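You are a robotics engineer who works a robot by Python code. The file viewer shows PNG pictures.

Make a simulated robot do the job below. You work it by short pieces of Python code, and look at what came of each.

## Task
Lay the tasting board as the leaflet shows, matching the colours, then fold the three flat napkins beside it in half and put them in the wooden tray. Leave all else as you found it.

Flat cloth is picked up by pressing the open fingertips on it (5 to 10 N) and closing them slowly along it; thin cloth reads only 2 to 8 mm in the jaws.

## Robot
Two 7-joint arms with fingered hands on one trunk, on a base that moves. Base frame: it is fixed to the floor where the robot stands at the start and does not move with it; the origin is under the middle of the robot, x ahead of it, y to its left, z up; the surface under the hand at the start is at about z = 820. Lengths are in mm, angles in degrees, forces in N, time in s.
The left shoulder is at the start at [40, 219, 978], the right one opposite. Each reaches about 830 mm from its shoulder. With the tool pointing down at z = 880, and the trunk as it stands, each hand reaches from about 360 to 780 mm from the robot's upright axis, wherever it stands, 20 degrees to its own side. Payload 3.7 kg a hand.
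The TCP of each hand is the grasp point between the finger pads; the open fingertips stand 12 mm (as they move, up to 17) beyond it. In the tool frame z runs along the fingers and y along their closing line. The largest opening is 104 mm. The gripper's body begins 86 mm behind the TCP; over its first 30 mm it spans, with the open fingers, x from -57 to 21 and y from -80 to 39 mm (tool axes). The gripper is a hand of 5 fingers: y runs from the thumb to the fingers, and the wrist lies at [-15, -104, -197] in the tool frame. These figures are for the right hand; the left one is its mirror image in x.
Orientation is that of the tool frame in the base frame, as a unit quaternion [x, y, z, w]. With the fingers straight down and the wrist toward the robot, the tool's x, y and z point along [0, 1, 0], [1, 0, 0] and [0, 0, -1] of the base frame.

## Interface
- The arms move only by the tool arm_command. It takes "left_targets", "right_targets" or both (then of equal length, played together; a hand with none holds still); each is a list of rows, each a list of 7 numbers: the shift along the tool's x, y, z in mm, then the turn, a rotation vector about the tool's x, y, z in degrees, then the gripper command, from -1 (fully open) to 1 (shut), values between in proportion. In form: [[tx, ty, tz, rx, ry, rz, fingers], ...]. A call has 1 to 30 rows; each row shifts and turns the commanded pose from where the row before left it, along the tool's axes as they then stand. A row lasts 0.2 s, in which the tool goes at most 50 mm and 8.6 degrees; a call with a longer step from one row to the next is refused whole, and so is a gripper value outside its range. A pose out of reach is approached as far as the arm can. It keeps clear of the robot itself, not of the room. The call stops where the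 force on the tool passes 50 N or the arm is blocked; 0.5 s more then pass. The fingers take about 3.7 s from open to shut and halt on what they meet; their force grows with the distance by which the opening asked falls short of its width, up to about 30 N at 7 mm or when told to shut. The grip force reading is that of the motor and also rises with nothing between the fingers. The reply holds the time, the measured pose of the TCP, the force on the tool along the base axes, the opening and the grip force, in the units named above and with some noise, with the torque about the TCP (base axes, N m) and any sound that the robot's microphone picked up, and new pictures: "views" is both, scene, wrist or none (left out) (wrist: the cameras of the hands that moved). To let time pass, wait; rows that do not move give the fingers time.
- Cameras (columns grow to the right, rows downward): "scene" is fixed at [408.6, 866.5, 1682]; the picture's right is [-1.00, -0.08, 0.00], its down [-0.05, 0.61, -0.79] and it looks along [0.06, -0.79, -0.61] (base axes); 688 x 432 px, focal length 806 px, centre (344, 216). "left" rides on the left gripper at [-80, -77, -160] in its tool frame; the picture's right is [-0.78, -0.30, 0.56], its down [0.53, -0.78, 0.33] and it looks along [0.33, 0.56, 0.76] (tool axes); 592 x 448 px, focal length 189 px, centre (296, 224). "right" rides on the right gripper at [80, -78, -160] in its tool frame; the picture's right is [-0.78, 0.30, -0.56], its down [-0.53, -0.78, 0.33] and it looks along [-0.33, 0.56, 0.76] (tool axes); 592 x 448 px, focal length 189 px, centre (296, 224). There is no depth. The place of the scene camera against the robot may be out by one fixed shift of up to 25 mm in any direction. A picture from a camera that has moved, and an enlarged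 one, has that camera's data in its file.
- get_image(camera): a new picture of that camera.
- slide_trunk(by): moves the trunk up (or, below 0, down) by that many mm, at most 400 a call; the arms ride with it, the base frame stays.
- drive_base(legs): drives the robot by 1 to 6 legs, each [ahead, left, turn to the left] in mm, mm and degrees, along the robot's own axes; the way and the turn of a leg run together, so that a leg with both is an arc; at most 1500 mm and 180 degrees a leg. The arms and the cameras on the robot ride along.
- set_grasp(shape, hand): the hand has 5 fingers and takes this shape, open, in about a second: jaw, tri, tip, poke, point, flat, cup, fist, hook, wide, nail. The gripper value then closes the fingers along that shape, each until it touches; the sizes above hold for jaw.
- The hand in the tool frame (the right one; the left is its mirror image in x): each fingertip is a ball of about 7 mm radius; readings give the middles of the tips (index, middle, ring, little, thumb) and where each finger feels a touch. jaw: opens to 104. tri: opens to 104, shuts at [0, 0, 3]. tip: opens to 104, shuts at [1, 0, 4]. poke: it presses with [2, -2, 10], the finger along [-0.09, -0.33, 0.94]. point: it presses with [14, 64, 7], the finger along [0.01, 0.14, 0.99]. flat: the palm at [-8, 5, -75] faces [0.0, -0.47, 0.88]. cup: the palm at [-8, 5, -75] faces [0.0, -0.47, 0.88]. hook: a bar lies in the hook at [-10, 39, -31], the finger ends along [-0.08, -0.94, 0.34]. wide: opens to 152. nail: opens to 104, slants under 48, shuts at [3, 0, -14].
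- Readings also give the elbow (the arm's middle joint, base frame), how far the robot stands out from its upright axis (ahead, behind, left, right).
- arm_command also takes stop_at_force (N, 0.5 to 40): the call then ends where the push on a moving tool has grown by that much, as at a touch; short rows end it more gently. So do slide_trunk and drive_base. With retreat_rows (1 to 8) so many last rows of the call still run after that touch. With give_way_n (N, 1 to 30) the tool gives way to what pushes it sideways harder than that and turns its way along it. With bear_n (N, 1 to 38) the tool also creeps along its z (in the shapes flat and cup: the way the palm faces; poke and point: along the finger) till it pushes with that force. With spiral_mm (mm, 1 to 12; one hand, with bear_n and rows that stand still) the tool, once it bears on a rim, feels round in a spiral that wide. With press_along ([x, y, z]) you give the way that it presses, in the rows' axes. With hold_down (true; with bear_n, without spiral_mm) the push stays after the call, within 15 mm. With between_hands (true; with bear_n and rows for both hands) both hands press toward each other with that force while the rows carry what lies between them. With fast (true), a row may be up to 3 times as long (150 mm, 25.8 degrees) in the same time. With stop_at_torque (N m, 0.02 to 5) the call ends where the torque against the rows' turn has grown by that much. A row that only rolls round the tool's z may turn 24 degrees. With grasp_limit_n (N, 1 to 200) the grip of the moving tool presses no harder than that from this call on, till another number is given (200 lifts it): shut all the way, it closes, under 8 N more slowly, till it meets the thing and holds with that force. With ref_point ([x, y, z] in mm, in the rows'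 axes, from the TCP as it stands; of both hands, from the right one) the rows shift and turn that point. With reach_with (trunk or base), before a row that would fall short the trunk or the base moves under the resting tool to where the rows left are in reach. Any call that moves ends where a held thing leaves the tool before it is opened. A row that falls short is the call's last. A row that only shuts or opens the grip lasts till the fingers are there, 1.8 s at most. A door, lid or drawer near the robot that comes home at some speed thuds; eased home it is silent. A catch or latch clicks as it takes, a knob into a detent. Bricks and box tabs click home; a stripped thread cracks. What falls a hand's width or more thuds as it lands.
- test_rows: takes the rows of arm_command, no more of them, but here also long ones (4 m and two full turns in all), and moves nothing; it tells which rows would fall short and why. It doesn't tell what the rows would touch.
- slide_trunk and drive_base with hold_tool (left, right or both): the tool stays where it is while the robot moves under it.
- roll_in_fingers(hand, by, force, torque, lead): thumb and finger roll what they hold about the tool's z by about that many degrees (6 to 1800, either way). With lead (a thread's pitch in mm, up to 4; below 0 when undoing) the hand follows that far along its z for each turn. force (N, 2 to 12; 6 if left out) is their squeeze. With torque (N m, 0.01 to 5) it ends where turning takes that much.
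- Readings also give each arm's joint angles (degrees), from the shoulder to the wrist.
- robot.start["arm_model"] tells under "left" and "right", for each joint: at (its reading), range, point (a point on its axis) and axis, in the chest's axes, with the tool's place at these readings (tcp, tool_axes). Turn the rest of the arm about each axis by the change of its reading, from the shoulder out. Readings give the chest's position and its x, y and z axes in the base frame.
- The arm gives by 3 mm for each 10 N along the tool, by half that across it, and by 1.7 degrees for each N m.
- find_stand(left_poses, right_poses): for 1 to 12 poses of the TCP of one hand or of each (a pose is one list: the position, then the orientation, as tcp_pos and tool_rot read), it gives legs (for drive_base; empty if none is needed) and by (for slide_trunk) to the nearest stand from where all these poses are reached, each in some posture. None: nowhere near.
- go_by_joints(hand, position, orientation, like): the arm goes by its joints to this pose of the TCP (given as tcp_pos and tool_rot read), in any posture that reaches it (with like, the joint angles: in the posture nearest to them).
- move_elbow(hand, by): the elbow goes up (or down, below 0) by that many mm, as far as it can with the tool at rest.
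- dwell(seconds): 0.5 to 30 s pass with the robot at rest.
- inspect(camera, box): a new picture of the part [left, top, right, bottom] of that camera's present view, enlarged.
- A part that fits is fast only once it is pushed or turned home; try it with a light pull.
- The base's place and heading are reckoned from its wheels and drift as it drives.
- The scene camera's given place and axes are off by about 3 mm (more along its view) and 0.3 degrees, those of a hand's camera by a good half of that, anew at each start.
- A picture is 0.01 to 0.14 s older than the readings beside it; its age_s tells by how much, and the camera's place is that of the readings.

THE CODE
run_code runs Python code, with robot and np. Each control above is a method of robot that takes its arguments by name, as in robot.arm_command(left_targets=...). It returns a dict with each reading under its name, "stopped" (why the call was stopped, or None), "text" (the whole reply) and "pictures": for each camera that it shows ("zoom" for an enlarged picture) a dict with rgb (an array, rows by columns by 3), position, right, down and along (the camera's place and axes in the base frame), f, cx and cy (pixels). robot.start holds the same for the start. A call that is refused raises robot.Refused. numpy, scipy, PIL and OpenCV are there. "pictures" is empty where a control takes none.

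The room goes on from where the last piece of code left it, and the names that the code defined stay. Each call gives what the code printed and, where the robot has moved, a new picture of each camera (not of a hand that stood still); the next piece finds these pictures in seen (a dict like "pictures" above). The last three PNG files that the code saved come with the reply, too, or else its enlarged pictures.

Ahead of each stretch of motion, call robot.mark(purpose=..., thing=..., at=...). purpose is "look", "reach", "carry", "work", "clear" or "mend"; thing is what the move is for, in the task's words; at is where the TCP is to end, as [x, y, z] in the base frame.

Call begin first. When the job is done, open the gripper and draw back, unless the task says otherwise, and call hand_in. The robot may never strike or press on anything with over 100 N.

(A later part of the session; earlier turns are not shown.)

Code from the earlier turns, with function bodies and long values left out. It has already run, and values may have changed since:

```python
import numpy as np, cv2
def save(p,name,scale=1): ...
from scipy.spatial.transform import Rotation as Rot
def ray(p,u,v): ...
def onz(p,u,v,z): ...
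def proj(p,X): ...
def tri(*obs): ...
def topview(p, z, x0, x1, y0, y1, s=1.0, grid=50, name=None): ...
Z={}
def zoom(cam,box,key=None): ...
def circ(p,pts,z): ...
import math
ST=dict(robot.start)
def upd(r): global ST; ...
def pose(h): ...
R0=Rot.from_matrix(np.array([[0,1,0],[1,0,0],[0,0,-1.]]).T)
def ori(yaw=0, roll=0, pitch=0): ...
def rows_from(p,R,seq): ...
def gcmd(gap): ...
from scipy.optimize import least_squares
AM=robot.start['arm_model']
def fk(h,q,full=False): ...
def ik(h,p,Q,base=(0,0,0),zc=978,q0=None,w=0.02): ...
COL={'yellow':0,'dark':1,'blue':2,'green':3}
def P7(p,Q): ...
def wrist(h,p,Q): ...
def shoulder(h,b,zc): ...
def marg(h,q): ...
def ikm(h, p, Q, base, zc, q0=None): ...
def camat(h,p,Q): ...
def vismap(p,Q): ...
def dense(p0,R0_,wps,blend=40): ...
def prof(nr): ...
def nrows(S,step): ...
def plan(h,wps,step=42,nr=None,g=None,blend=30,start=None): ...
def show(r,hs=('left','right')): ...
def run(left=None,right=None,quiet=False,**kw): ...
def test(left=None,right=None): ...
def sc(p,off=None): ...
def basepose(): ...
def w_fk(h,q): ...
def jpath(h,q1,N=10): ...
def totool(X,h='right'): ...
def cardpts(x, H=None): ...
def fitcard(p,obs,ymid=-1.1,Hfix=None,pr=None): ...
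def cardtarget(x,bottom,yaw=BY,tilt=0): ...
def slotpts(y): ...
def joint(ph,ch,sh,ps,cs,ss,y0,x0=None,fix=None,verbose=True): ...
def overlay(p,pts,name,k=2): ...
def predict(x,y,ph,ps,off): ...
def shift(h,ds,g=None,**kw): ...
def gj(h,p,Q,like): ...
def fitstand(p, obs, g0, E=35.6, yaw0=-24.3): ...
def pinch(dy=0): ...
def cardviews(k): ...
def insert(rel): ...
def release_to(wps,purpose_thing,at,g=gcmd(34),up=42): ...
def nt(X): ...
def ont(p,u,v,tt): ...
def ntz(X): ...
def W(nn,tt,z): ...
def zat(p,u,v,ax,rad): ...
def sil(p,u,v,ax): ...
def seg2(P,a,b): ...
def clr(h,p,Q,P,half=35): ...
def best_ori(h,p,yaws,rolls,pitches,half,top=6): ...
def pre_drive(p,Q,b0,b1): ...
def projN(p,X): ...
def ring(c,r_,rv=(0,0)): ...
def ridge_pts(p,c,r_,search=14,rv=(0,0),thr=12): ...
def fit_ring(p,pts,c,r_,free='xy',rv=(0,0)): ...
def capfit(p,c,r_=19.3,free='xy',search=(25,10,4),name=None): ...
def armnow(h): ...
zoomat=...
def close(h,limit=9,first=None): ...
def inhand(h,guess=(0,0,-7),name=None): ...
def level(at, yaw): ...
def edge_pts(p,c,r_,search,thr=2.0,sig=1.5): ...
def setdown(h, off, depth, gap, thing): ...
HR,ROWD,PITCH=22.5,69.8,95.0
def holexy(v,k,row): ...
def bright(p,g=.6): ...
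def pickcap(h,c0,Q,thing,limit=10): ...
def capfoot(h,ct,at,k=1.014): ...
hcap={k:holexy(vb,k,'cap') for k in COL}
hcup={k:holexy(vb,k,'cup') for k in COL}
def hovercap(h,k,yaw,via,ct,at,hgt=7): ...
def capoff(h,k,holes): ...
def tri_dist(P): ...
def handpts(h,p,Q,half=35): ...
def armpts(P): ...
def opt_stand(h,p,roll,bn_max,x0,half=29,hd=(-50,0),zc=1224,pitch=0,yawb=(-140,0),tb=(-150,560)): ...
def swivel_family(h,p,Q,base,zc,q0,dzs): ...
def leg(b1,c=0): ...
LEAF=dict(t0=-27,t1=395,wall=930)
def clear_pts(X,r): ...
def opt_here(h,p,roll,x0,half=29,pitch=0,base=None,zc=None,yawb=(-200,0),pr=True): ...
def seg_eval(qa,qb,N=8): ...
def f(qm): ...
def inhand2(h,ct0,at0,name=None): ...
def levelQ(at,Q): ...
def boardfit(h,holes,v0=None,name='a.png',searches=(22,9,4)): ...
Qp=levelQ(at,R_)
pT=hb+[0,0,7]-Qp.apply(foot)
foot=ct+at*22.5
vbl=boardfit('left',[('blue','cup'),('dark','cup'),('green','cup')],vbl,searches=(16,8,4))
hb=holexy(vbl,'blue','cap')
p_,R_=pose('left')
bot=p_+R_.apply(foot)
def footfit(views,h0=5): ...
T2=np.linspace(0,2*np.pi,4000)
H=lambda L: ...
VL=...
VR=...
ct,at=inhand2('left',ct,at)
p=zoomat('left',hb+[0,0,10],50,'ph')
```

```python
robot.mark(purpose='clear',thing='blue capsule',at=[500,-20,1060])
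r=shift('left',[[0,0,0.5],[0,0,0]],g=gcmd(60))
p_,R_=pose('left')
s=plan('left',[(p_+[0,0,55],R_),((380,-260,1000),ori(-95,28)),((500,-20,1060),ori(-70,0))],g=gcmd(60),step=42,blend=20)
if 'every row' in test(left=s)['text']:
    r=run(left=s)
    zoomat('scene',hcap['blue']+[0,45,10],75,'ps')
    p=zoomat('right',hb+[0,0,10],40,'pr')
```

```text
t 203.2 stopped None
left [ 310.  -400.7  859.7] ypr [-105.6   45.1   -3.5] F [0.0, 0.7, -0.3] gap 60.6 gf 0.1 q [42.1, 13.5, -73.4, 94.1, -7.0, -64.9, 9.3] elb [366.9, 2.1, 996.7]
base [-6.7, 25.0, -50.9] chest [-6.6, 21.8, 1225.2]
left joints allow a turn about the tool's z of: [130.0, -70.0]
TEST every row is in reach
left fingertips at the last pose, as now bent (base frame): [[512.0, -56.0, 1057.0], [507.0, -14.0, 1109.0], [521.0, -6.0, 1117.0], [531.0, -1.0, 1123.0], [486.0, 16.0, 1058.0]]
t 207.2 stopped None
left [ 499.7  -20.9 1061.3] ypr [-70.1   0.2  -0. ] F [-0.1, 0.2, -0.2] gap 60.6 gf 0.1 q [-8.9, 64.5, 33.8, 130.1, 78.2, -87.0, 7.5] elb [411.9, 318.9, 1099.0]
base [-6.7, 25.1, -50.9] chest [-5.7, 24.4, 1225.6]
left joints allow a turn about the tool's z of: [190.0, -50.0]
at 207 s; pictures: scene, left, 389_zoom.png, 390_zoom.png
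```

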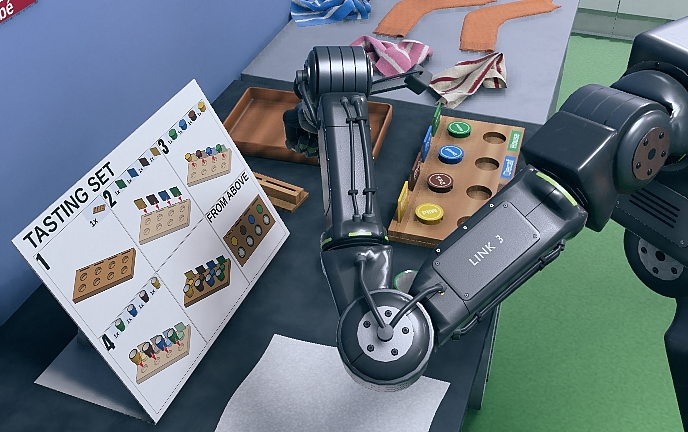

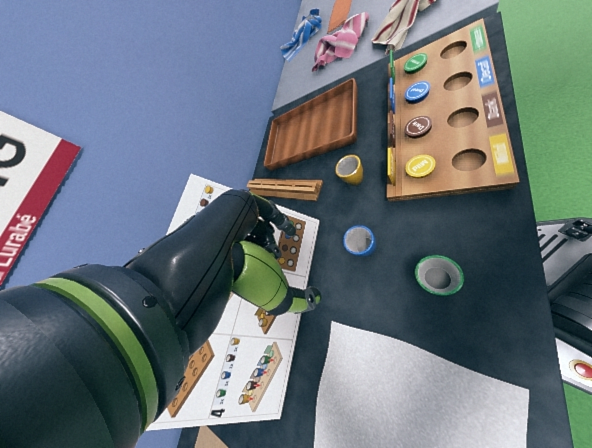

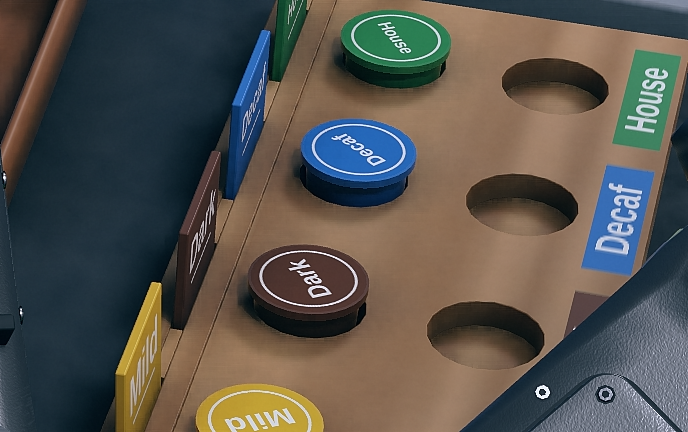

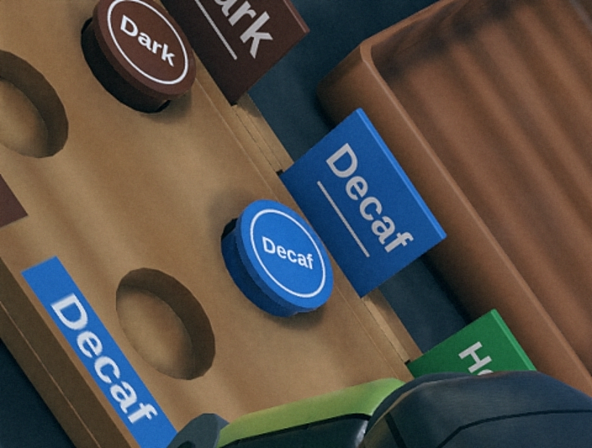

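```python
LEAF['wall']=935
dcup=W(861,94,864)
for roll,pitch in ((0,0),(-10,0),(-20,0),(-30,0),(-10,-10),(-20,-10),(-10,-18)):
    print(pitch,end=' ');v=opt_stand('right',dcup,roll,215,np.r_[65,40,-75,55,100,-50,-70,200,-40,12,90],half=34,hd=(0,25),zc=1225,pitch=pitch,yawb=(40,150),tb=(-70,100))
```

```text
0 roll 0 err 0.2 q [ 71.  45. -88.  58. 114. -45. -52.] base n,t,hd [215. -61.  25.] yaw 75.0 elb [ 692. -223. 1149.] hand leaf 15 strut 39 wall 16 | arm leaf 29 strut 107 wall 7
0 roll -10 err 0.1 q [ 70.  45. -87.  59. 115. -46. -70.] base n,t,hd [215. -70.  25.] yaw 90.0 elb [ 692. -229. 1147.] hand leaf 23 strut 57 wall 25 | arm leaf 28 strut 103 wall 12
0 roll -20 err 0.0 q [ 63.  47. -76.  63. 110. -47. -85.] base n,t,hd [215. -70.  25.] yaw 102.0 elb [ 684. -246. 1126.] hand leaf 39 strut 49 wall 35 | arm leaf 30 strut 99 wall 20
0 roll -30 err 0.0 q [ 48.  45. -50.  66.  97. -53. -99.] base n,t,hd [215. -70.  25.] yaw 112.0 elb [ 661. -259. 1077.] hand leaf 63 strut 33 wall 41 | arm leaf 38 strut 101 wall 27
-10 roll -10 err 0.0 q [ 47.  43. -46.  63.  95. -52. -68.] base n,t,hd [215. -70.  25.] yaw 83.0 elb [ 659. -252. 1072.] hand leaf 26 strut 66 wall 28 | arm leaf 45 strut 109 wall 18
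-10 roll -20 err 0.0 q [ 43.  43. -41.  66.  94. -51. -80.] base n,t,hd [215. -70.  25.] yaw 91.0 elb [ 651. -261. 1060.] hand leaf 38 strut 50 wall 39 | arm leaf 45 strut 105 wall 27
-18 roll -10 err 0.0 q [ 40.  34. -29.  60.  90. -56. -74.] base n,t,hd [215. -59.  21.] yaw 79.0 elb [ 623. -242. 1033.] hand leaf 32 strut 64 wall 27 | arm leaf 56 strut 115 wall 23
at 207 s; pictures: none, as the robot has not moved
```

```python
bF=W(208,-55,0);bF=(bF[0],bF[1],20);Qd=ori(92,-16,-4);qq=np.array([60,45,-70,60,105,-48,-78.])
for nn,tt,zz in [(861,94,864),(861,94,902),(858,30,905),(850,-30,910),(830,-100,935)]:
    for ez in (1080,1160):
        q,e,P=swivel_family('right',W(nn,tt,zz),Qd,bF,1225,qq,(ez,))[0];print((nn,tt,zz),round(e,1),q.round(0),ntz(P[3]).round(0),clr('right',W(nn,tt,zz),Qd,P,35))
def sweep(lg):
    b0=ST['robot x, y, heading']
    for a in np.linspace(0,1,6):
        th=math.radians(lg[2]*a)+1e-9;V=np.array([[math.sin(th),-(1-math.cos(th))],[1-math.cos(th),math.sin(th)]])/th
        d=Rot.from_euler('z',b0[2],degrees=True).apply(np.r_[V@np.array(lg[:2])*a,0]);bb=np.array([b0[0]+d[0],b0[1]+d[1],0]);Rr=Rot.from_euler('z',lg[2]*a,degrees=True)
        print(nt(bb),round(b0[2]+lg[2]*a),[ntz(Rr.apply(np.array(ST[k])-[b0[0],b0[1],0])+bb).round() for k in('left_tcp_pos','left_elbow','right_tcp_pos','right_elbow')])
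lg=leg(bF);print(lg);sweep(lg)
```

```text
(861, 94, 864) 0.0 [ 54.  36. -51.  57.  92. -56. -78.] [ 646. -230. 1080.] hand leaf 27 strut 57 wall 35 | arm leaf 26 strut 100 wall 22
(861, 94, 864) 0.0 [  76.   41. -100.   57.  133.  -39.  -88.] [ 675. -230. 1160.] hand leaf 27 strut 57 wall 35 | arm leaf 27 strut 100 wall 22
(861, 94, 902) 0.0 [ 53.  36. -43.  62.  86. -63. -73.] [ 646. -232. 1080.] hand leaf 9 strut 68 wall 35 | arm leaf 23 strut 111 wall 22
(861, 94, 902) 0.0 [ 74.  44. -88.  62. 119. -44. -78.] [ 673. -246. 1160.] hand leaf 9 strut 68 wall 35 | arm leaf 32 strut 111 wall 22
(858, 30, 905) 0.0 [ 47.  46. -40.  70.  90. -64. -74.] [ 636. -288. 1080.] hand leaf 52 strut 54 wall 38 | arm leaf 64 strut 150 wall 25
(858, 30, 905) 0.0 [ 70.  54. -84.  70. 118. -46. -80.] [ 661. -303. 1160.] hand leaf 52 strut 54 wall 38 | arm leaf 64 strut 150 wall 25
(850, -30, 910) 0.0 [ 38.  53. -31.  77.  93. -67. -77.] [ 618. -335. 1080.] hand leaf 69 strut 64 wall 46 | arm leaf 101 strut 194 wall 33
(850, -30, 910) 0.0 [ 64.  63. -76.  77. 118. -49. -82.] [ 641. -352. 1160.] hand leaf 69 strut 64 wall 46 | arm leaf 101 strut 194 wall 33
(830, -100, 935) 0.0 [ 23.  59. -12.  86.  95. -73. -78.] [ 586. -385. 1080.] hand leaf 78 strut 114 wall 66 | arm leaf 157 strut 254 wall 53
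(830, -100, 935) 0.0 [ 45.  73. -52.  86. 115. -56. -83.] [ 604. -409. 1160.] hand leaf 78 strut 114 wall 66 | arm leaf 157 strut 254 wall 53
[236.65958574859283, -79.667302341355, 70.9]
[-13.  23.] -51 [array([ 489.,  107., 1061.]), array([ 317.,  413., 1099.]), array([  47., -406., 1000.]), array([-327., -410., 1222.])]
[ 21. -14.] -37 [array([ 486.,  190., 1061.]), array([ 245.,  445., 1099.]), array([ 183., -415., 1000.]), array([-177., -511., 1222.])]
[ 62. -42.] -23 [array([ 464.,  270., 1061.]), array([ 167.,  459., 1099.]), array([ 318., -390., 1000.]), array([  -8., -572., 1222.])]
[109. -58.] -8 [array([ 422.,  343., 1061.]), array([  89.,  453., 1099.]), array([ 443., -334., 1000.]), array([ 171., -589., 1222.])]
[159. -63.] 6 [array([ 364.,  403., 1061.]), array([  14.,  428., 1099.]), array([ 550., -248., 1000.]), array([ 348., -562., 1222.])]
[208. -55.] 20 [array([ 293.,  446., 1061.]), array([ -53.,  385., 1099.]), array([ 632., -139., 1000.]), array([ 514., -493., 1222.])]
at 207 s; pictures: none, as the robot has not moved
```

```python
print(lg, bF)
print({k:(v if not isinstance(v,(dict,)) else '...') for k,v in ST.items() if k not in ('text','pictures')})
r=robot.get_image(camera='scene')
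save(r['pictures']['scene']['rgb'],'s.png') if False else None
```

```text
[236.65958574859283, -79.667302341355, 70.9] (np.float64(187.23500562521807), np.float64(-105.98137887631279), 20)
{'stopped': None, 'time_s': 207.2, 'left_tcp_pos': [499.7, -20.9, 1061.3], 'left_tool_rot': [0.985, 0.173, 0.002, 0.0], 'left_force': [-0.1, 0.2, -0.2], 'left_ft_torque': [-0.05, -0.01, 0.0], 'left_finger_gap': 60.6, 'left_gripper_force': 0.1, 'left_shape': 'tip', 'left_fingertips': [[0.0, 36.8, 4.4], [8.8, -3.7, -48.9], [24.9, -6.5, -55.0], [36.6, -7.9, -61.0], [0.0, -38.5, 2.8]], 'left_joint angles': [-8.9, 64.5, 33.8, 130.1, 78.2, -87.0, 7.5], 'left_elbow': [411.9, 318.9, 1099.0], 'right_tcp_pos': [-57.9, -404.3, 999.9], 'right_tool_rot': [0.616, 0.788, 0.002, 0.004], 'right_force': [0.2, 0.1, 0.0], 'right_ft_torque': [-0.02, 0.04, -0.02], 'right_finger_gap': 67.9, 'right_gripper_force': 0.0, 'right_shape': 'tri', 'right_fingertips': [[9.1, 41.2, 3.7], [-8.7, 41.7, 3.4], [-24.5, -7.2, -56.0], [-35.6, -7.7, -62.4], [0.2, -42.7, 3.0]], 'right_joint angles': [91.9, 100.9, -98.0, 129.0, 111.3, -56.4, -45.2], 'right_elbow': [-419.9, -313.9, 1222.0], 'trunk travel left (down, up)': [-463.0, 9.0], 'robot x, y, heading': [-6.7, 25.1, -50.9], 'stands out': [410.0, 300.0, 580.0, 600.0], 'chest position': [-5.7, 24.4, 1225.6], 'chest axes': [[0.6337, -0.7736, -0.0003], [0.7736, 0.6337, 0.0001], [0.0001, -0.0003, 1.0]], 'arm_model': '...', "left joints allow a turn about the tool's z of": [190.0, -50.0], "right joints allow a turn about the tool's z of": [40.0, -180.0], 'left_mean force': [-0.57, 0.21, -0.34], 'right_mean force': [-0.04, -0.01, -0.12], 'right_touch': [[7.4, 18.9, 2.0], [-6.5, 17.1, 3.2], None, None, [0.1, -21.7, 0.8]], 'stopped in row 9 (right hand)': "the force on the tool changed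 by as much as was asked; the commanded pose now lies on the row's line, as far along as the tool got", 'stopped in row 4 (right hand)': "the force on the tool changed by as much as was asked; the commanded pose now lies on the row's line, as far along as the tool got", 'right_still pressing with': 4, 'stopped in row 6 (right hand)': "the force on the tool changed by as much as was asked; the commanded pose now lies on the row's line, as far along as the tool got", 'stopped in row 7 (right hand)': "the force on the tool changed by as much as was asked; the commanded pose now lies on the row's line, as far along as the tool got", 'left_touch': [[0.3, 19.2, 2.6], None, None, None, [0.2, -23.3, 2.3]], 'stopped in row 7 (left hand)': "the force on the tool changed by as much as was asked; the commanded pose now lies on the row's line, as far along as the tool got"}
at 207 s; pictures: none, as the robot has not moved
```

```python
save(r['pictures']['scene'],'s.png',2)
```

```text
at 207 s; pictures: s.png
```

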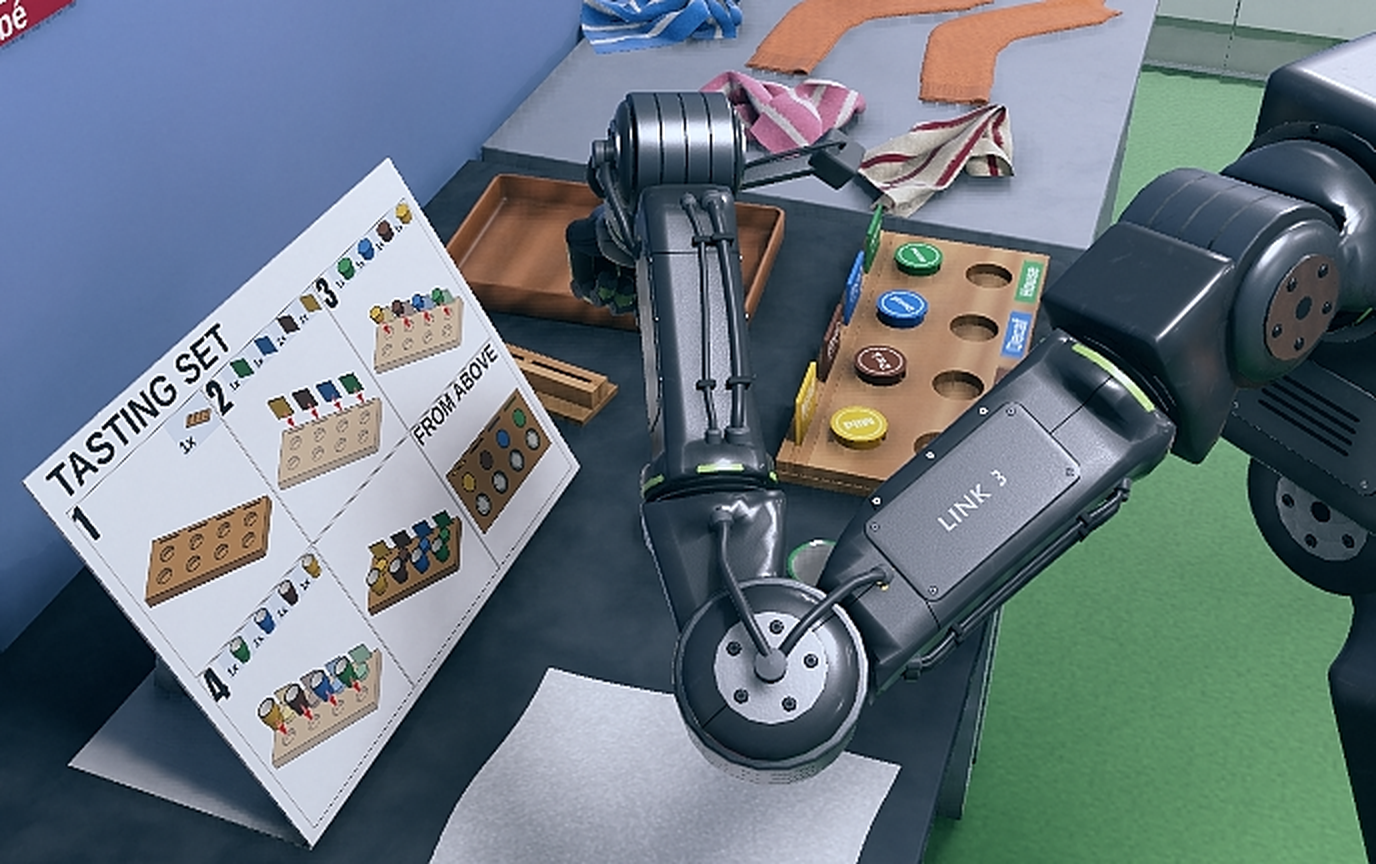

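```python
print(dcup,hcup,hcap,COL,PITCH, Qd.as_quat())
print(AM['right']['range'])
```

```text
[ 856.7 -127.6  864. ] {'yellow': array([ 283.6, -203.1,  837.3]), 'dark': array([ 264.2, -296.1,  837.3]), 'blue': array([ 244.7, -389.1,  837.3]), 'green': array([ 225.3, -482.1,  837.3])} {'yellow': array([ 351.9, -217.4,  837.3]), 'dark': array([ 331.5, -309.9,  837.3]), 'blue': array([ 313. , -403.4,  837.3]), 'green': array([ 293.6, -496.4,  837.3])} {'yellow': 0, 'dark': 1, 'blue': 2, 'green': 3} 95.0 [-0.   1.   0.   0.1]
[[-66.0, 170.0], [-23.0, 147.0], [-147.0, 147.0], [2.0, 144.0], [-164.0, 164.0], [-115.0, 115.0], [-172.0, 172.0]]
at 207 s; pictures: none, as the robot has not moved
```

```python
lg=leg(bF);print(lg);sweep(lg)
robot.mark(purpose='reach',thing='dark cup',at=[float(x) for x in dcup])
r=upd(robot.drive_base(legs=[lg]));show(r);print(nt(np.array(ST['robot x, y, heading'][:2]+[0])))
armnow('right');armnow('left')
```

```text
[236.65958574859283, -79.667302341355, 70.9]
[-13.  23.] -51 [array([ 489.,  107., 1061.]), array([ 317.,  413., 1099.]), array([  47., -406., 1000.]), array([-327., -410., 1222.])]
[ 21. -14.] -37 [array([ 486.,  190., 1061.]), array([ 245.,  445., 1099.]), array([ 183., -415., 1000.]), array([-177., -511., 1222.])]
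[ 62. -42.] -23 [array([ 464.,  270., 1061.]), array([ 167.,  459., 1099.]), array([ 318., -390., 1000.]), array([  -8., -572., 1222.])]
[109. -58.] -8 [array([ 422.,  343., 1061.]), array([  89.,  453., 1099.]), array([ 443., -334., 1000.]), array([ 171., -589., 1222.])]
[159. -63.] 6 [array([ 364.,  403., 1061.]), array([  14.,  428., 1099.]), array([ 550., -248., 1000.]), array([ 348., -562., 1222.])]
[208. -55.] 20 [array([ 293.,  446., 1061.]), array([ -53.,  385., 1099.]), array([ 632., -139., 1000.]), array([ 514., -493., 1222.])]
t 210.9 stopped None
left [ 388.1  361.4 1061.3] ypr [ 1.8  0.2 -0. ] F [-0.4, -0.3, -0.2] gap 60.6 gf 0.0 q [-9.0, 64.5, 33.8, 130.1, 78.2, -87.0, 7.4] elb [38.0, 384.1, 1098.9]
right [ 579.2 -287.5 1000.3] ypr [85.9 -0.2 -0.4] F [-0.1, 0.2, 0.1] gap 67.9 gf 0.0 q [91.9, 100.9, -98.0, 129.0, 111.3, -56.4, -45.2] elb [382.1, -603.0, 1222.0]
base [190.6, -101.4, 21.1] chest [188.2, -104.9, 1225.8]
[210. -50.]
clear: hand leaf 81 strut 149 wall 230 | arm leaf 197 strut 285 wall 216 elbow ntz [ 520. -485. 1223.]
clear: hand leaf 377 strut 400 wall 597 | arm leaf 551 strut 567 wall 703 elbow ntz [ -62.  382. 1098.]
at 211 s; pictures: scene, right, left
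```

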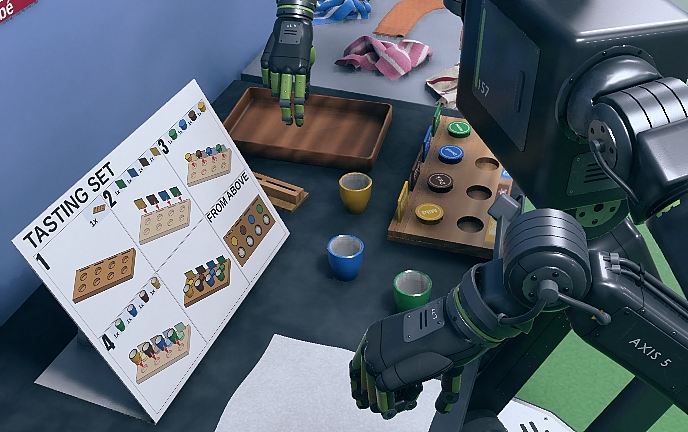

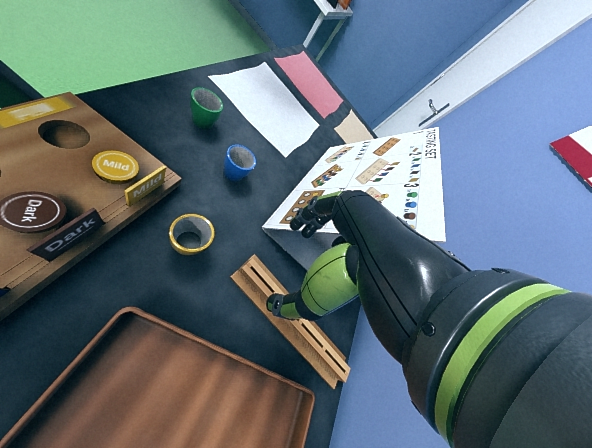

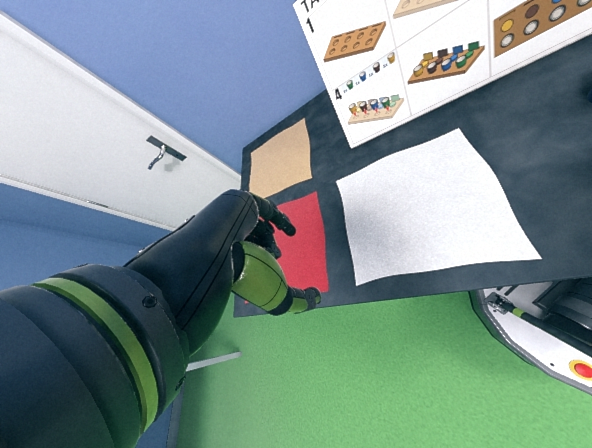

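```python
p=seen['right'];print(LEAF)
pts=[W(611,LEAF['t0'],817),W(757,LEAF['t0'],1081),W(772,LEAF['t1'],1081),W(626,LEAF['t1'],817),hcap['yellow']+[0,0,14],hcup['yellow'],hcap['dark']+[0,0,14],dcup]
overlay(p,pts,'a.png')
print((Qd*R0.inv()).as_euler('ZXY',degrees=True), ((ori(92,-16,-4).inv()*Qd).magnitude()))
seq=plan('right',[(W(800,-130,960),Qd),(W(840,-70,925),Qd)],step=40,g=gcmd(70))
test(right=seq)
full=plan('right',[(W(800,-130,960),Qd),(W(830,-100,935),Qd),(W(850,-30,910),Qd),(W(858,30,905),Qd),(W(861,94,900),Qd),(W(861,94,863),Qd)],step=45,g=gcmd(70))
test(right=full)
b,zc=basepose();q=np.array(ST['right_joint angles'])
for p_,Q_,_ in full:
    q,e,P=ikm('right',p_,Q_,b,zc,q);print(ntz(p_).round(),q.round(),round(e,1),ntz(P[3]).round(),clr('right',p_,Q_,P))
```

```text
{'t0': -27, 't1': 395, 'wall': 935}
[ 92. -16.  -4.] 0.0
TEST every row is in reach
right fingertips at the last pose, as now bent (base frame): [[786.0, -239.0, 921.0], [803.0, -238.0, 926.0], [805.0, -291.0, 985.0], [814.0, -292.0, 994.0], [799.0, -323.0, 919.0]]
TEST every row is in reach
right fingertips at the last pose, as now bent (base frame): [[847.0, -85.0, 860.0], [865.0, -85.0, 865.0], [866.0, -138.0, 923.0], [875.0, -139.0, 932.0], [860.0, -170.0, 857.0]]
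[ 654. -131.  995.] [ 69. 100. -79. 125. 116. -52. -53.] 0.0 [ 527. -478. 1244.] hand leaf 67 strut 141 wall 213 | arm leaf 191 strut 281 wall 199
[ 695. -131.  985.] [ 66.  97. -78. 118. 118. -50. -62.] 0.0 [ 542. -470. 1239.] hand leaf 51 strut 130 wall 181 | arm leaf 183 strut 277 wall 167
[ 736. -130.  976.] [ 61.  94. -74. 110. 121. -49. -72.] 0.0 [ 557. -459. 1233.] hand leaf 46 strut 127 wall 148 | arm leaf 179 strut 276 wall 135
[ 777. -130.  966.] [ -4.  87.  -7. 101. 121. -52. -79.] 0.0 [ 569. -449. 1207.] hand leaf 59 strut 130 wall 115 | arm leaf 180 strut 278 wall 102
[ 812. -117.  949.] [ 11.  68.  -6.  92. 102. -68. -77.] 0.0 [ 576. -415. 1111.] hand leaf 75 strut 125 wall 83 | arm leaf 171 strut 269 wall 71
[833. -86. 930.] [ 24.  63. -19.  86.  99. -67. -78.] 0.0 [ 596. -385. 1099.] hand leaf 72 strut 102 wall 62 | arm leaf 144 strut 241 wall 50
[845. -48. 917.] [ 33.  58. -28.  81.  96. -66. -77.] 0.0 [ 613. -354. 1090.] hand leaf 68 strut 74 wall 51 | arm leaf 113 strut 208 wall 39
[853.  -7. 908.] [ 40.  53. -34.  76.  93. -64. -75.] 0.0 [ 627. -321. 1084.] hand leaf 62 strut 54 wall 43 | arm leaf 85 strut 176 wall 30
[858.  34. 905.] [ 45.  48. -39.  72.  91. -63. -74.] 0.0 [ 639. -288. 1082.] hand leaf 48 strut 54 wall 38 | arm leaf 61 strut 146 wall 26
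[860.  76. 900.] [ 50.  42. -43.  67.  88. -62. -73.] 0.0 [ 647. -252. 1080.] hand leaf 17 strut 62 wall 36 | arm leaf 35 strut 119 wall 23
[861.  93. 878.] [ 49.  38. -42.  62.  86. -61. -75.] 0.0 [ 644. -230. 1069.] hand leaf 21 strut 61 wall 35 | arm leaf 24 strut 104 wall 22
[861.  94. 863.] [ 48.  36. -40.  60.  85. -60. -77.] 0.0 [ 640. -225. 1062.] hand leaf 28 strut 57 wall 35 | arm leaf 25 strut 100 wall 22
at 211 s; pictures: scene, a.png
```

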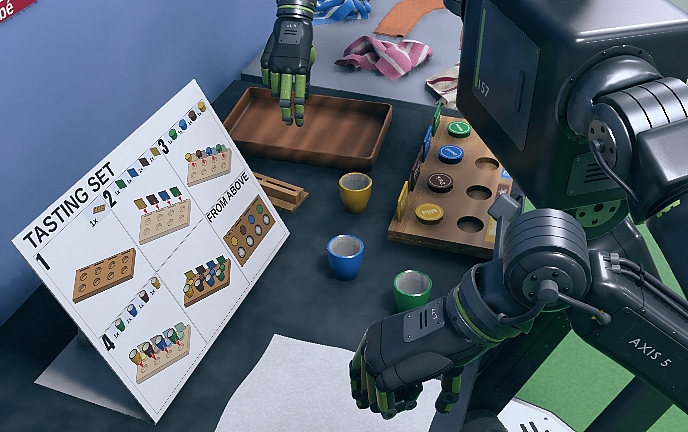

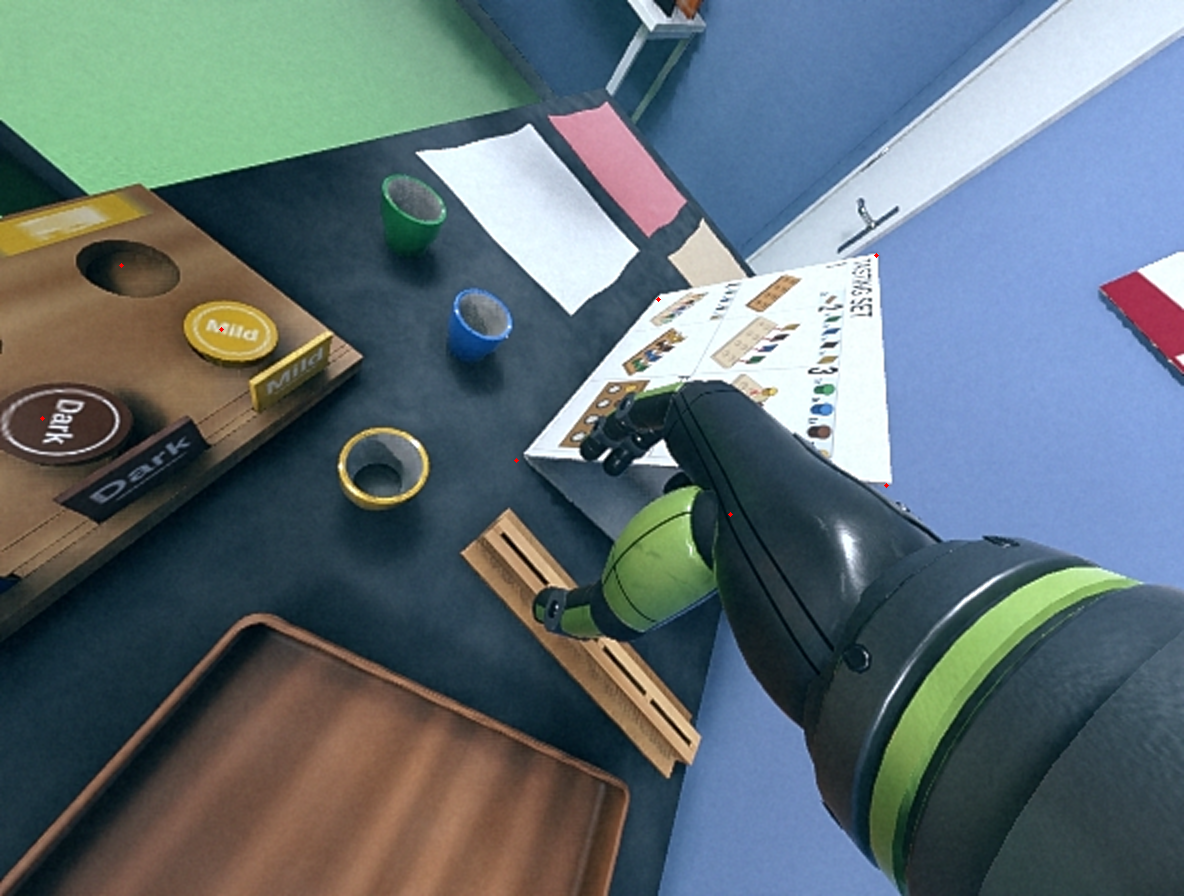

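```python
p=seen['right']
obs=[(hcup['yellow'],(128,268)),(hcap['yellow']+[0,0,14],(231,330)),(hcap['dark']+[0,0,14],(62,421)),(W(611,-27,817),(524,456)),(W(757,-27,1081),(892,483)),(W(626,395,817),(660,294)),(W(772,395,1081),(878,252))]
for X,(u,v) in obs[:4]:
    print(ntz(X).round(),(ntz(onz(p,u/2,v/2,X[2]))-ntz(X)).round(1))
def f(v):
    Rr=Rot.from_euler('z',v[3],degrees=True);c=np.array([190,-100,0.])
    return np.concatenate([proj(p,Rr.apply(X-c)+c+v[:3])-np.array(uv)/2 for X,uv in obs]+[[v[2]/3,v[3]/.7]])
s=least_squares(f,np.zeros(4));print(s.x.round(2),s.fun.round(1))
Rr=Rot.from_euler('z',s.x[3],degrees=True);c=np.array([190,-100,0.])
print('cup now',ntz(Rr.apply(dcup-c)+c+s.x[:3]))
robot.mark(purpose='reach',thing='dark cup',at=[float(x) for x in dcup])
seq=plan('right',[(W(790,-130,965),Qd),(W(835,-85,930),Qd)],step=38,g=gcmd(70))
r=run(right=seq);armnow('right')
```

```text
[ 326. -124.  837.] [3.2 1.4 0. ]
[ 396. -121.  851.] [3.3 3.7 0. ]
[ 399. -216.  851.] [5.4 3.9 0. ]
[611. -27. 817.] [ 3.7 10.3  0. ]
[ 4.3 -0.3  2.   0.7] [ 1.6 -0.1  0.4  0.3 -1.3  0.2 -0.7  1.3  0.2 -1.4 -0.3  1.3 -0.3 -0.2
  0.7  0.9]
cup now [863.5 102.3 866. ]
t 212.9 stopped None
right [ 787.5 -294.1  929.1] ypr [ 92.1 -15.7  -4. ] F [0.1, 0.0, 0.0] gap 68.1 gf 0.1 q [86.3, 75.1, -105.9, 85.1, 133.1, -44.6, -90.8] elb [507.1, -540.1, 1214.0]
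base [190.6, -101.4, 21.1] chest [189.9, -104.7, 1225.1]
right joints allow a turn about the tool's z of: [30.0, -130.0]
clear: hand leaf 74 strut 103 wall 58 | arm leaf 143 strut 240 wall 47 elbow ntz [ 627. -392. 1215.]
at 213 s; pictures: scene, right
```

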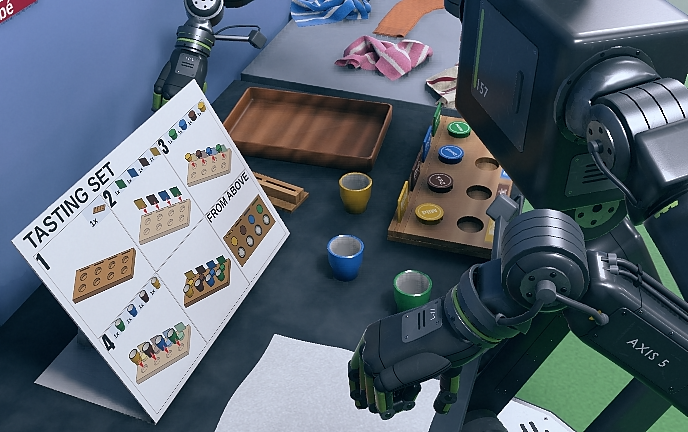

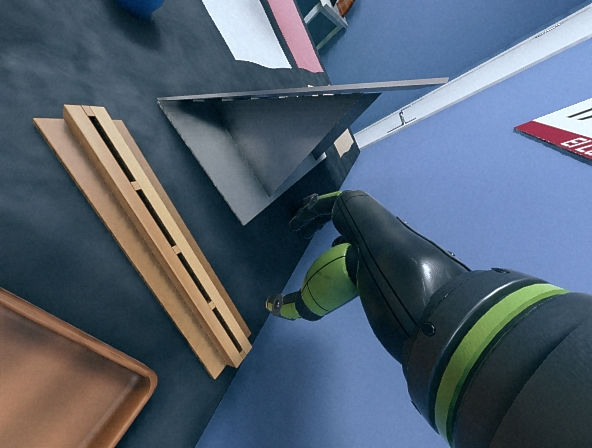

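```python
p=zoom('right',[250,130,390,260],'c0');save(bright(p,.55),'a.png',2)
cupn=W(863.5,102,875)
print(proj(p,cupn)*2, proj(seen['right'],cupn))
```

```text
[588.8 537.8] [319.5 208. ]
at 213 s; pictures: a.png
```

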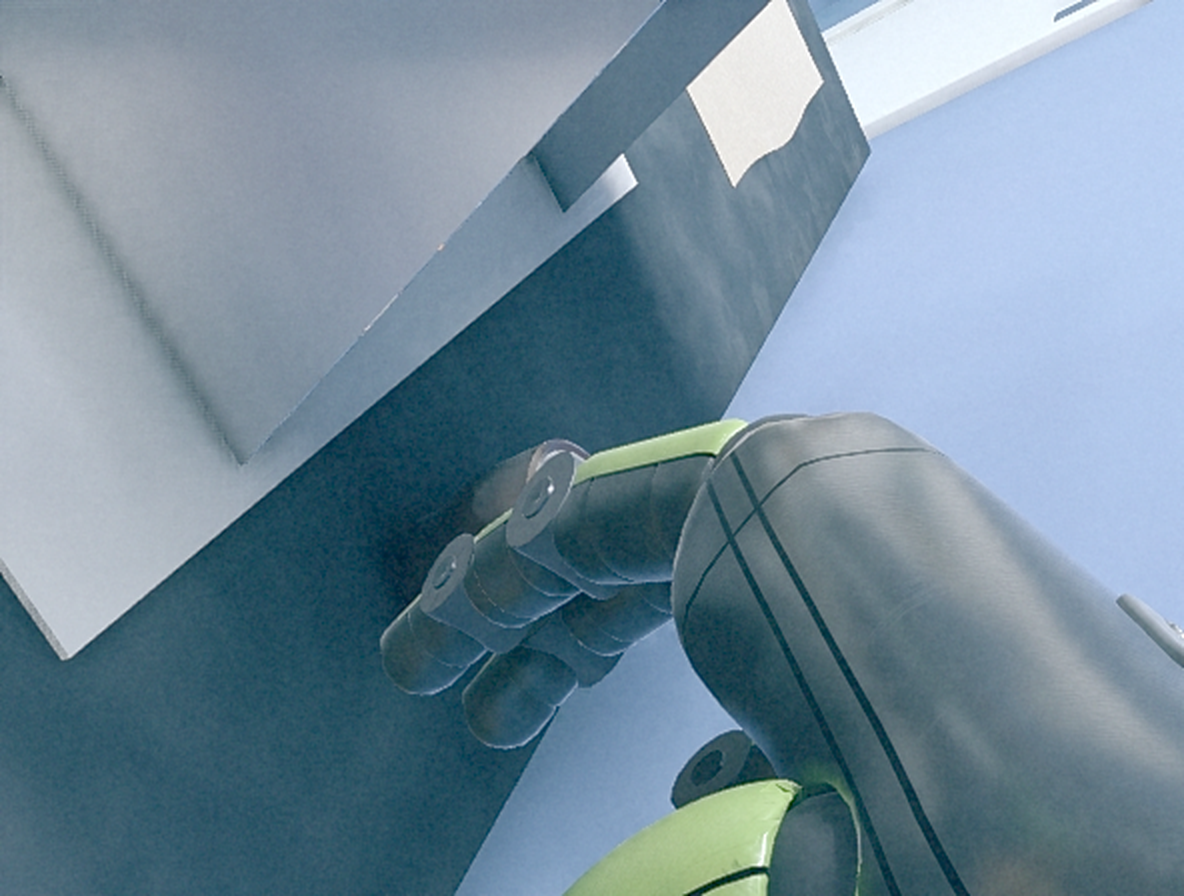

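```python
p=Z['c0'];P0=seen['right']
print('plate corner',ntz(onz(p,66/2,658/2,818)),'far',ntz(onz(p,637/2,184/2,818)),'strut',ntz(onz(p,243/2,463/2,818)),'wall',[ntz(onz(p,u/2,v/2,816)).round() for u,v in [(870,152),(722,418),(457,893)]])
print('wall2',ntz(onz(P0,197,447,816)),ntz(onz(P0,240,372,816)),'foot',ntz(onz(P0,158,99,817)))
b,zc=basepose();q=np.array(ST['right_joint angles'])
for X in [W(858,30,905),W(863,102,900),W(863,102,864)]:
    for (qq,e,P),ez in zip(swivel_family('right',X,Qd,b,zc,q,[1220,1180,1140,1100]),[1220,1180,1140,1100]):
        print(ntz(X).round(),ez,qq.round(),round(e,1),ntz(P[3]).round(),clr('right',X,Qd,P))
```

```text
plate corner [803.4 -26.1 818. ] far [813.7 385.4 818. ] strut [795.5  58.1 818. ] wall [array([914., 802., 816.]), array([925., 362., 816.]), array([933.,  40., 816.])]
wall2 [ 940.4 -227.6  816. ] [ 940.8 -160.1  816. ] foot [612.6 -19.1 817. ]
[858.  30. 905.] 1220 [  91.   54. -119.   72.  146.  -36.  -93.] 0.0 [ 676. -287. 1220.] hand leaf 52 strut 54 wall 38 | arm leaf 64 strut 150 wall 25
[858.  30. 905.] 1180 [ 76.  57. -94.  72. 126. -42. -83.] 0.0 [ 668. -301. 1180.] hand leaf 52 strut 54 wall 38 | arm leaf 64 strut 150 wall 25
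[858.  30. 905.] 1140 [ 62.  56. -70.  72. 110. -50. -77.] 0.0 [ 658. -305. 1140.] hand leaf 52 strut 54 wall 38 | arm leaf 64 strut 150 wall 25
[858.  30. 905.] 1100 [ 49.  51. -48.  72.  97. -59. -74.] 0.0 [ 645. -298. 1100.] hand leaf 52 strut 54 wall 38 | arm leaf 64 strut 150 wall 25
[863. 102. 900.] 1220 [  91.   41. -123.   63.  155.  -34.  -94.] 0.0 [ 687. -217. 1220.] hand leaf 11 strut 66 wall 33 | arm leaf 34 strut 108 wall 20
[863. 102. 900.] 1180 [  80.   45. -100.   63.  129.  -40.  -81.] 0.0 [ 682. -235. 1180.] hand leaf 11 strut 66 wall 33 | arm leaf 32 strut 108 wall 20
[863. 102. 900.] 1140 [ 68.  44. -77.  63. 110. -48. -75.] 0.0 [ 673. -241. 1140.] hand leaf 11 strut 66 wall 33 | arm leaf 28 strut 108 wall 20
[863. 102. 900.] 1100 [ 57.  41. -55.  63.  94. -57. -72.] 0.0 [ 659. -235. 1100.] hand leaf 11 strut 66 wall 33 | arm leaf 22 strut 108 wall 20
[863. 102. 864.] 1220 [  87.   38. -126.   58.  164.  -33. -103.] 0.1 [ 686. -202. 1203.] hand leaf 29 strut 61 wall 33 | arm leaf 22 strut 97 wall 20
[863. 102. 864.] 1180 [  81.   41. -112.   58.  145.  -35.  -93.] 0.0 [ 683. -216. 1180.] hand leaf 29 strut 61 wall 33 | arm leaf 23 strut 97 wall 20
[863. 102. 864.] 1140 [ 69.  43. -87.  58. 121. -42. -82.] 0.0 [ 674. -230. 1140.] hand leaf 29 strut 61 wall 33 | arm leaf 24 strut 97 wall 20
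[863. 102. 864.] 1100 [ 58.  40. -63.  58. 101. -51. -78.] 0.0 [ 660. -230. 1100.] hand leaf 29 strut 61 wall 33 | arm leaf 23 strut 97 wall 20
at 213 s; pictures: none, as the robot has not moved
```

```python
seq=plan('right',[(W(852,-25,910),Qd),(W(860,50,902),Qd)],step=24,g=gcmd(72))
test(right=seq)
r=run(right=seq,stop_at_force=6);armnow('right')
p=zoomat('right',W(863,102,865),55,'c1');save(bright(p,.55),'a.png',2)
```

```text
TEST every row is in reach
right fingertips at the last pose, as now bent (base frame): [[835.0, -128.0, 900.0], [852.0, -127.0, 905.0], [853.0, -180.0, 963.0], [862.0, -182.0, 972.0], [848.0, -212.0, 897.0]]
t 219.1 stopped None
right [ 844.7 -169.3  902. ] ypr [ 92.1 -16.3  -4.1] F [-0.1, 0.0, 0.1] gap 70.5 gf 0.1 q [82.1, 52.8, -104.4, 70.2, 132.8, -38.3, -84.9] elb [582.9, -444.8, 1194.0]
base [190.6, -101.4, 21.1] chest [190.7, -104.0, 1226.7]
right joints allow a turn about the tool's z of: [30.0, -110.0]
clear: hand leaf 36 strut 58 wall 36 | arm leaf 54 strut 135 wall 25 elbow ntz [ 677. -280. 1195.]
at 219 s; pictures: scene, right, a.png
```

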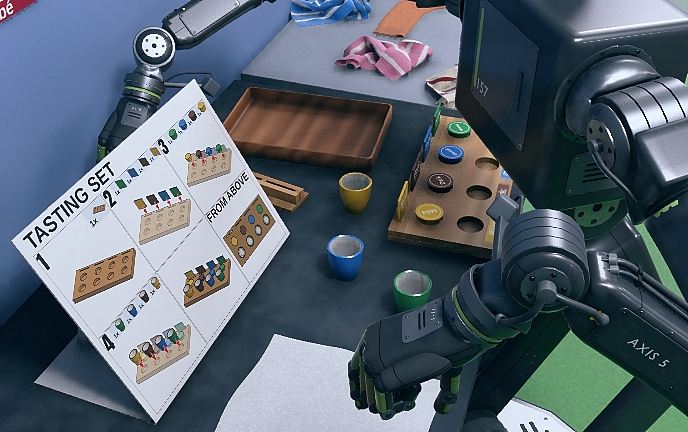

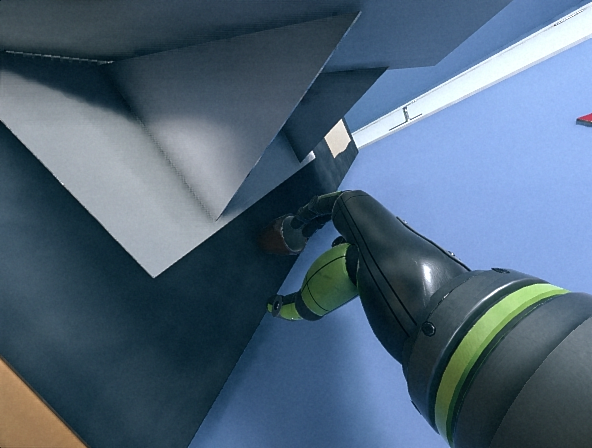

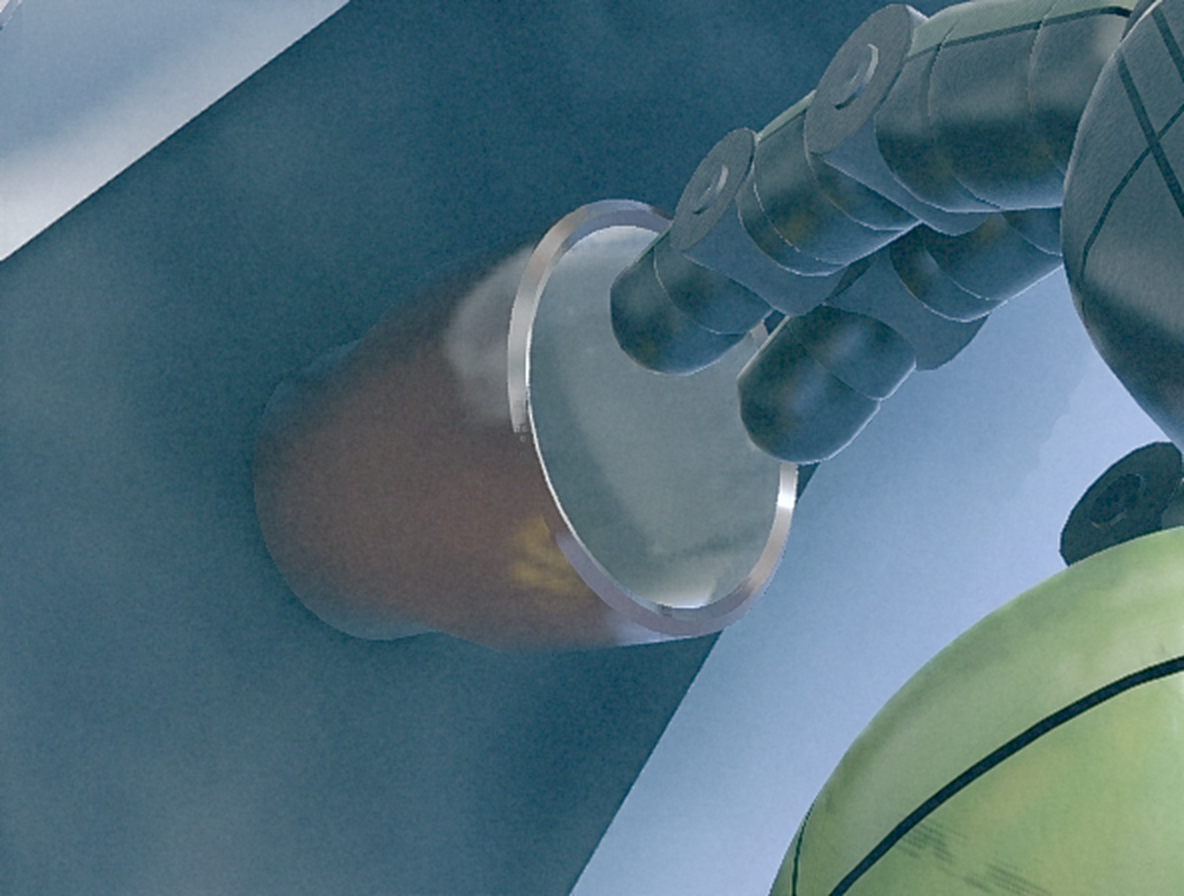

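```python
p=Z['c1']
pts=np.array([(612,199),(560,221),(529,264),(511,330),(509,385),(520,455),(570,566),(620,616),(680,637),(740,618),(778,562),(797,485),(662,211)])/2
for z in (872,875,878):
    c,r_,s_=circ(p,pts,z);print(z,ntz(np.r_[c,z]).round(1),round(r_,2),round(s_,2))
c,r_,rv,e=fit_ring(p,pts,W(863,102,875),27.75,'xyz');print(ntz(c),e)
foot=np.array([(254,470),(262,530),(295,592),(340,628),(380,639),(262,415),(285,378)])/2
for z in (815,818,821):
    cf,r_,s_=circ(p,foot,z);print(z,ntz(np.r_[cf,z]).round(1),round(r_,2),round(s_,2))
overlay(dict(p,rgb=bright(p,.55)),list(ring(c,27.75)[::3])+list(ring(c-[0,0,60],20)[::3])+list(ring(c-[0,0,30],26)[::3]),'a.png')
```

```text
872 [862.4 109.  872. ] 27.67 0.15
875 [860.6 105.6 875. ] 27.13 0.15
878 [858.9 102.2 878. ] 26.6 0.15
[862.6 109.6 871.6] 0.0718167782229635
815 [864.1 111.6 815. ] 21.04 0.11
818 [862.8 109.  818. ] 20.74 0.11
821 [861.5 106.5 821. ] 20.45 0.11
at 219 s; pictures: a.png
```

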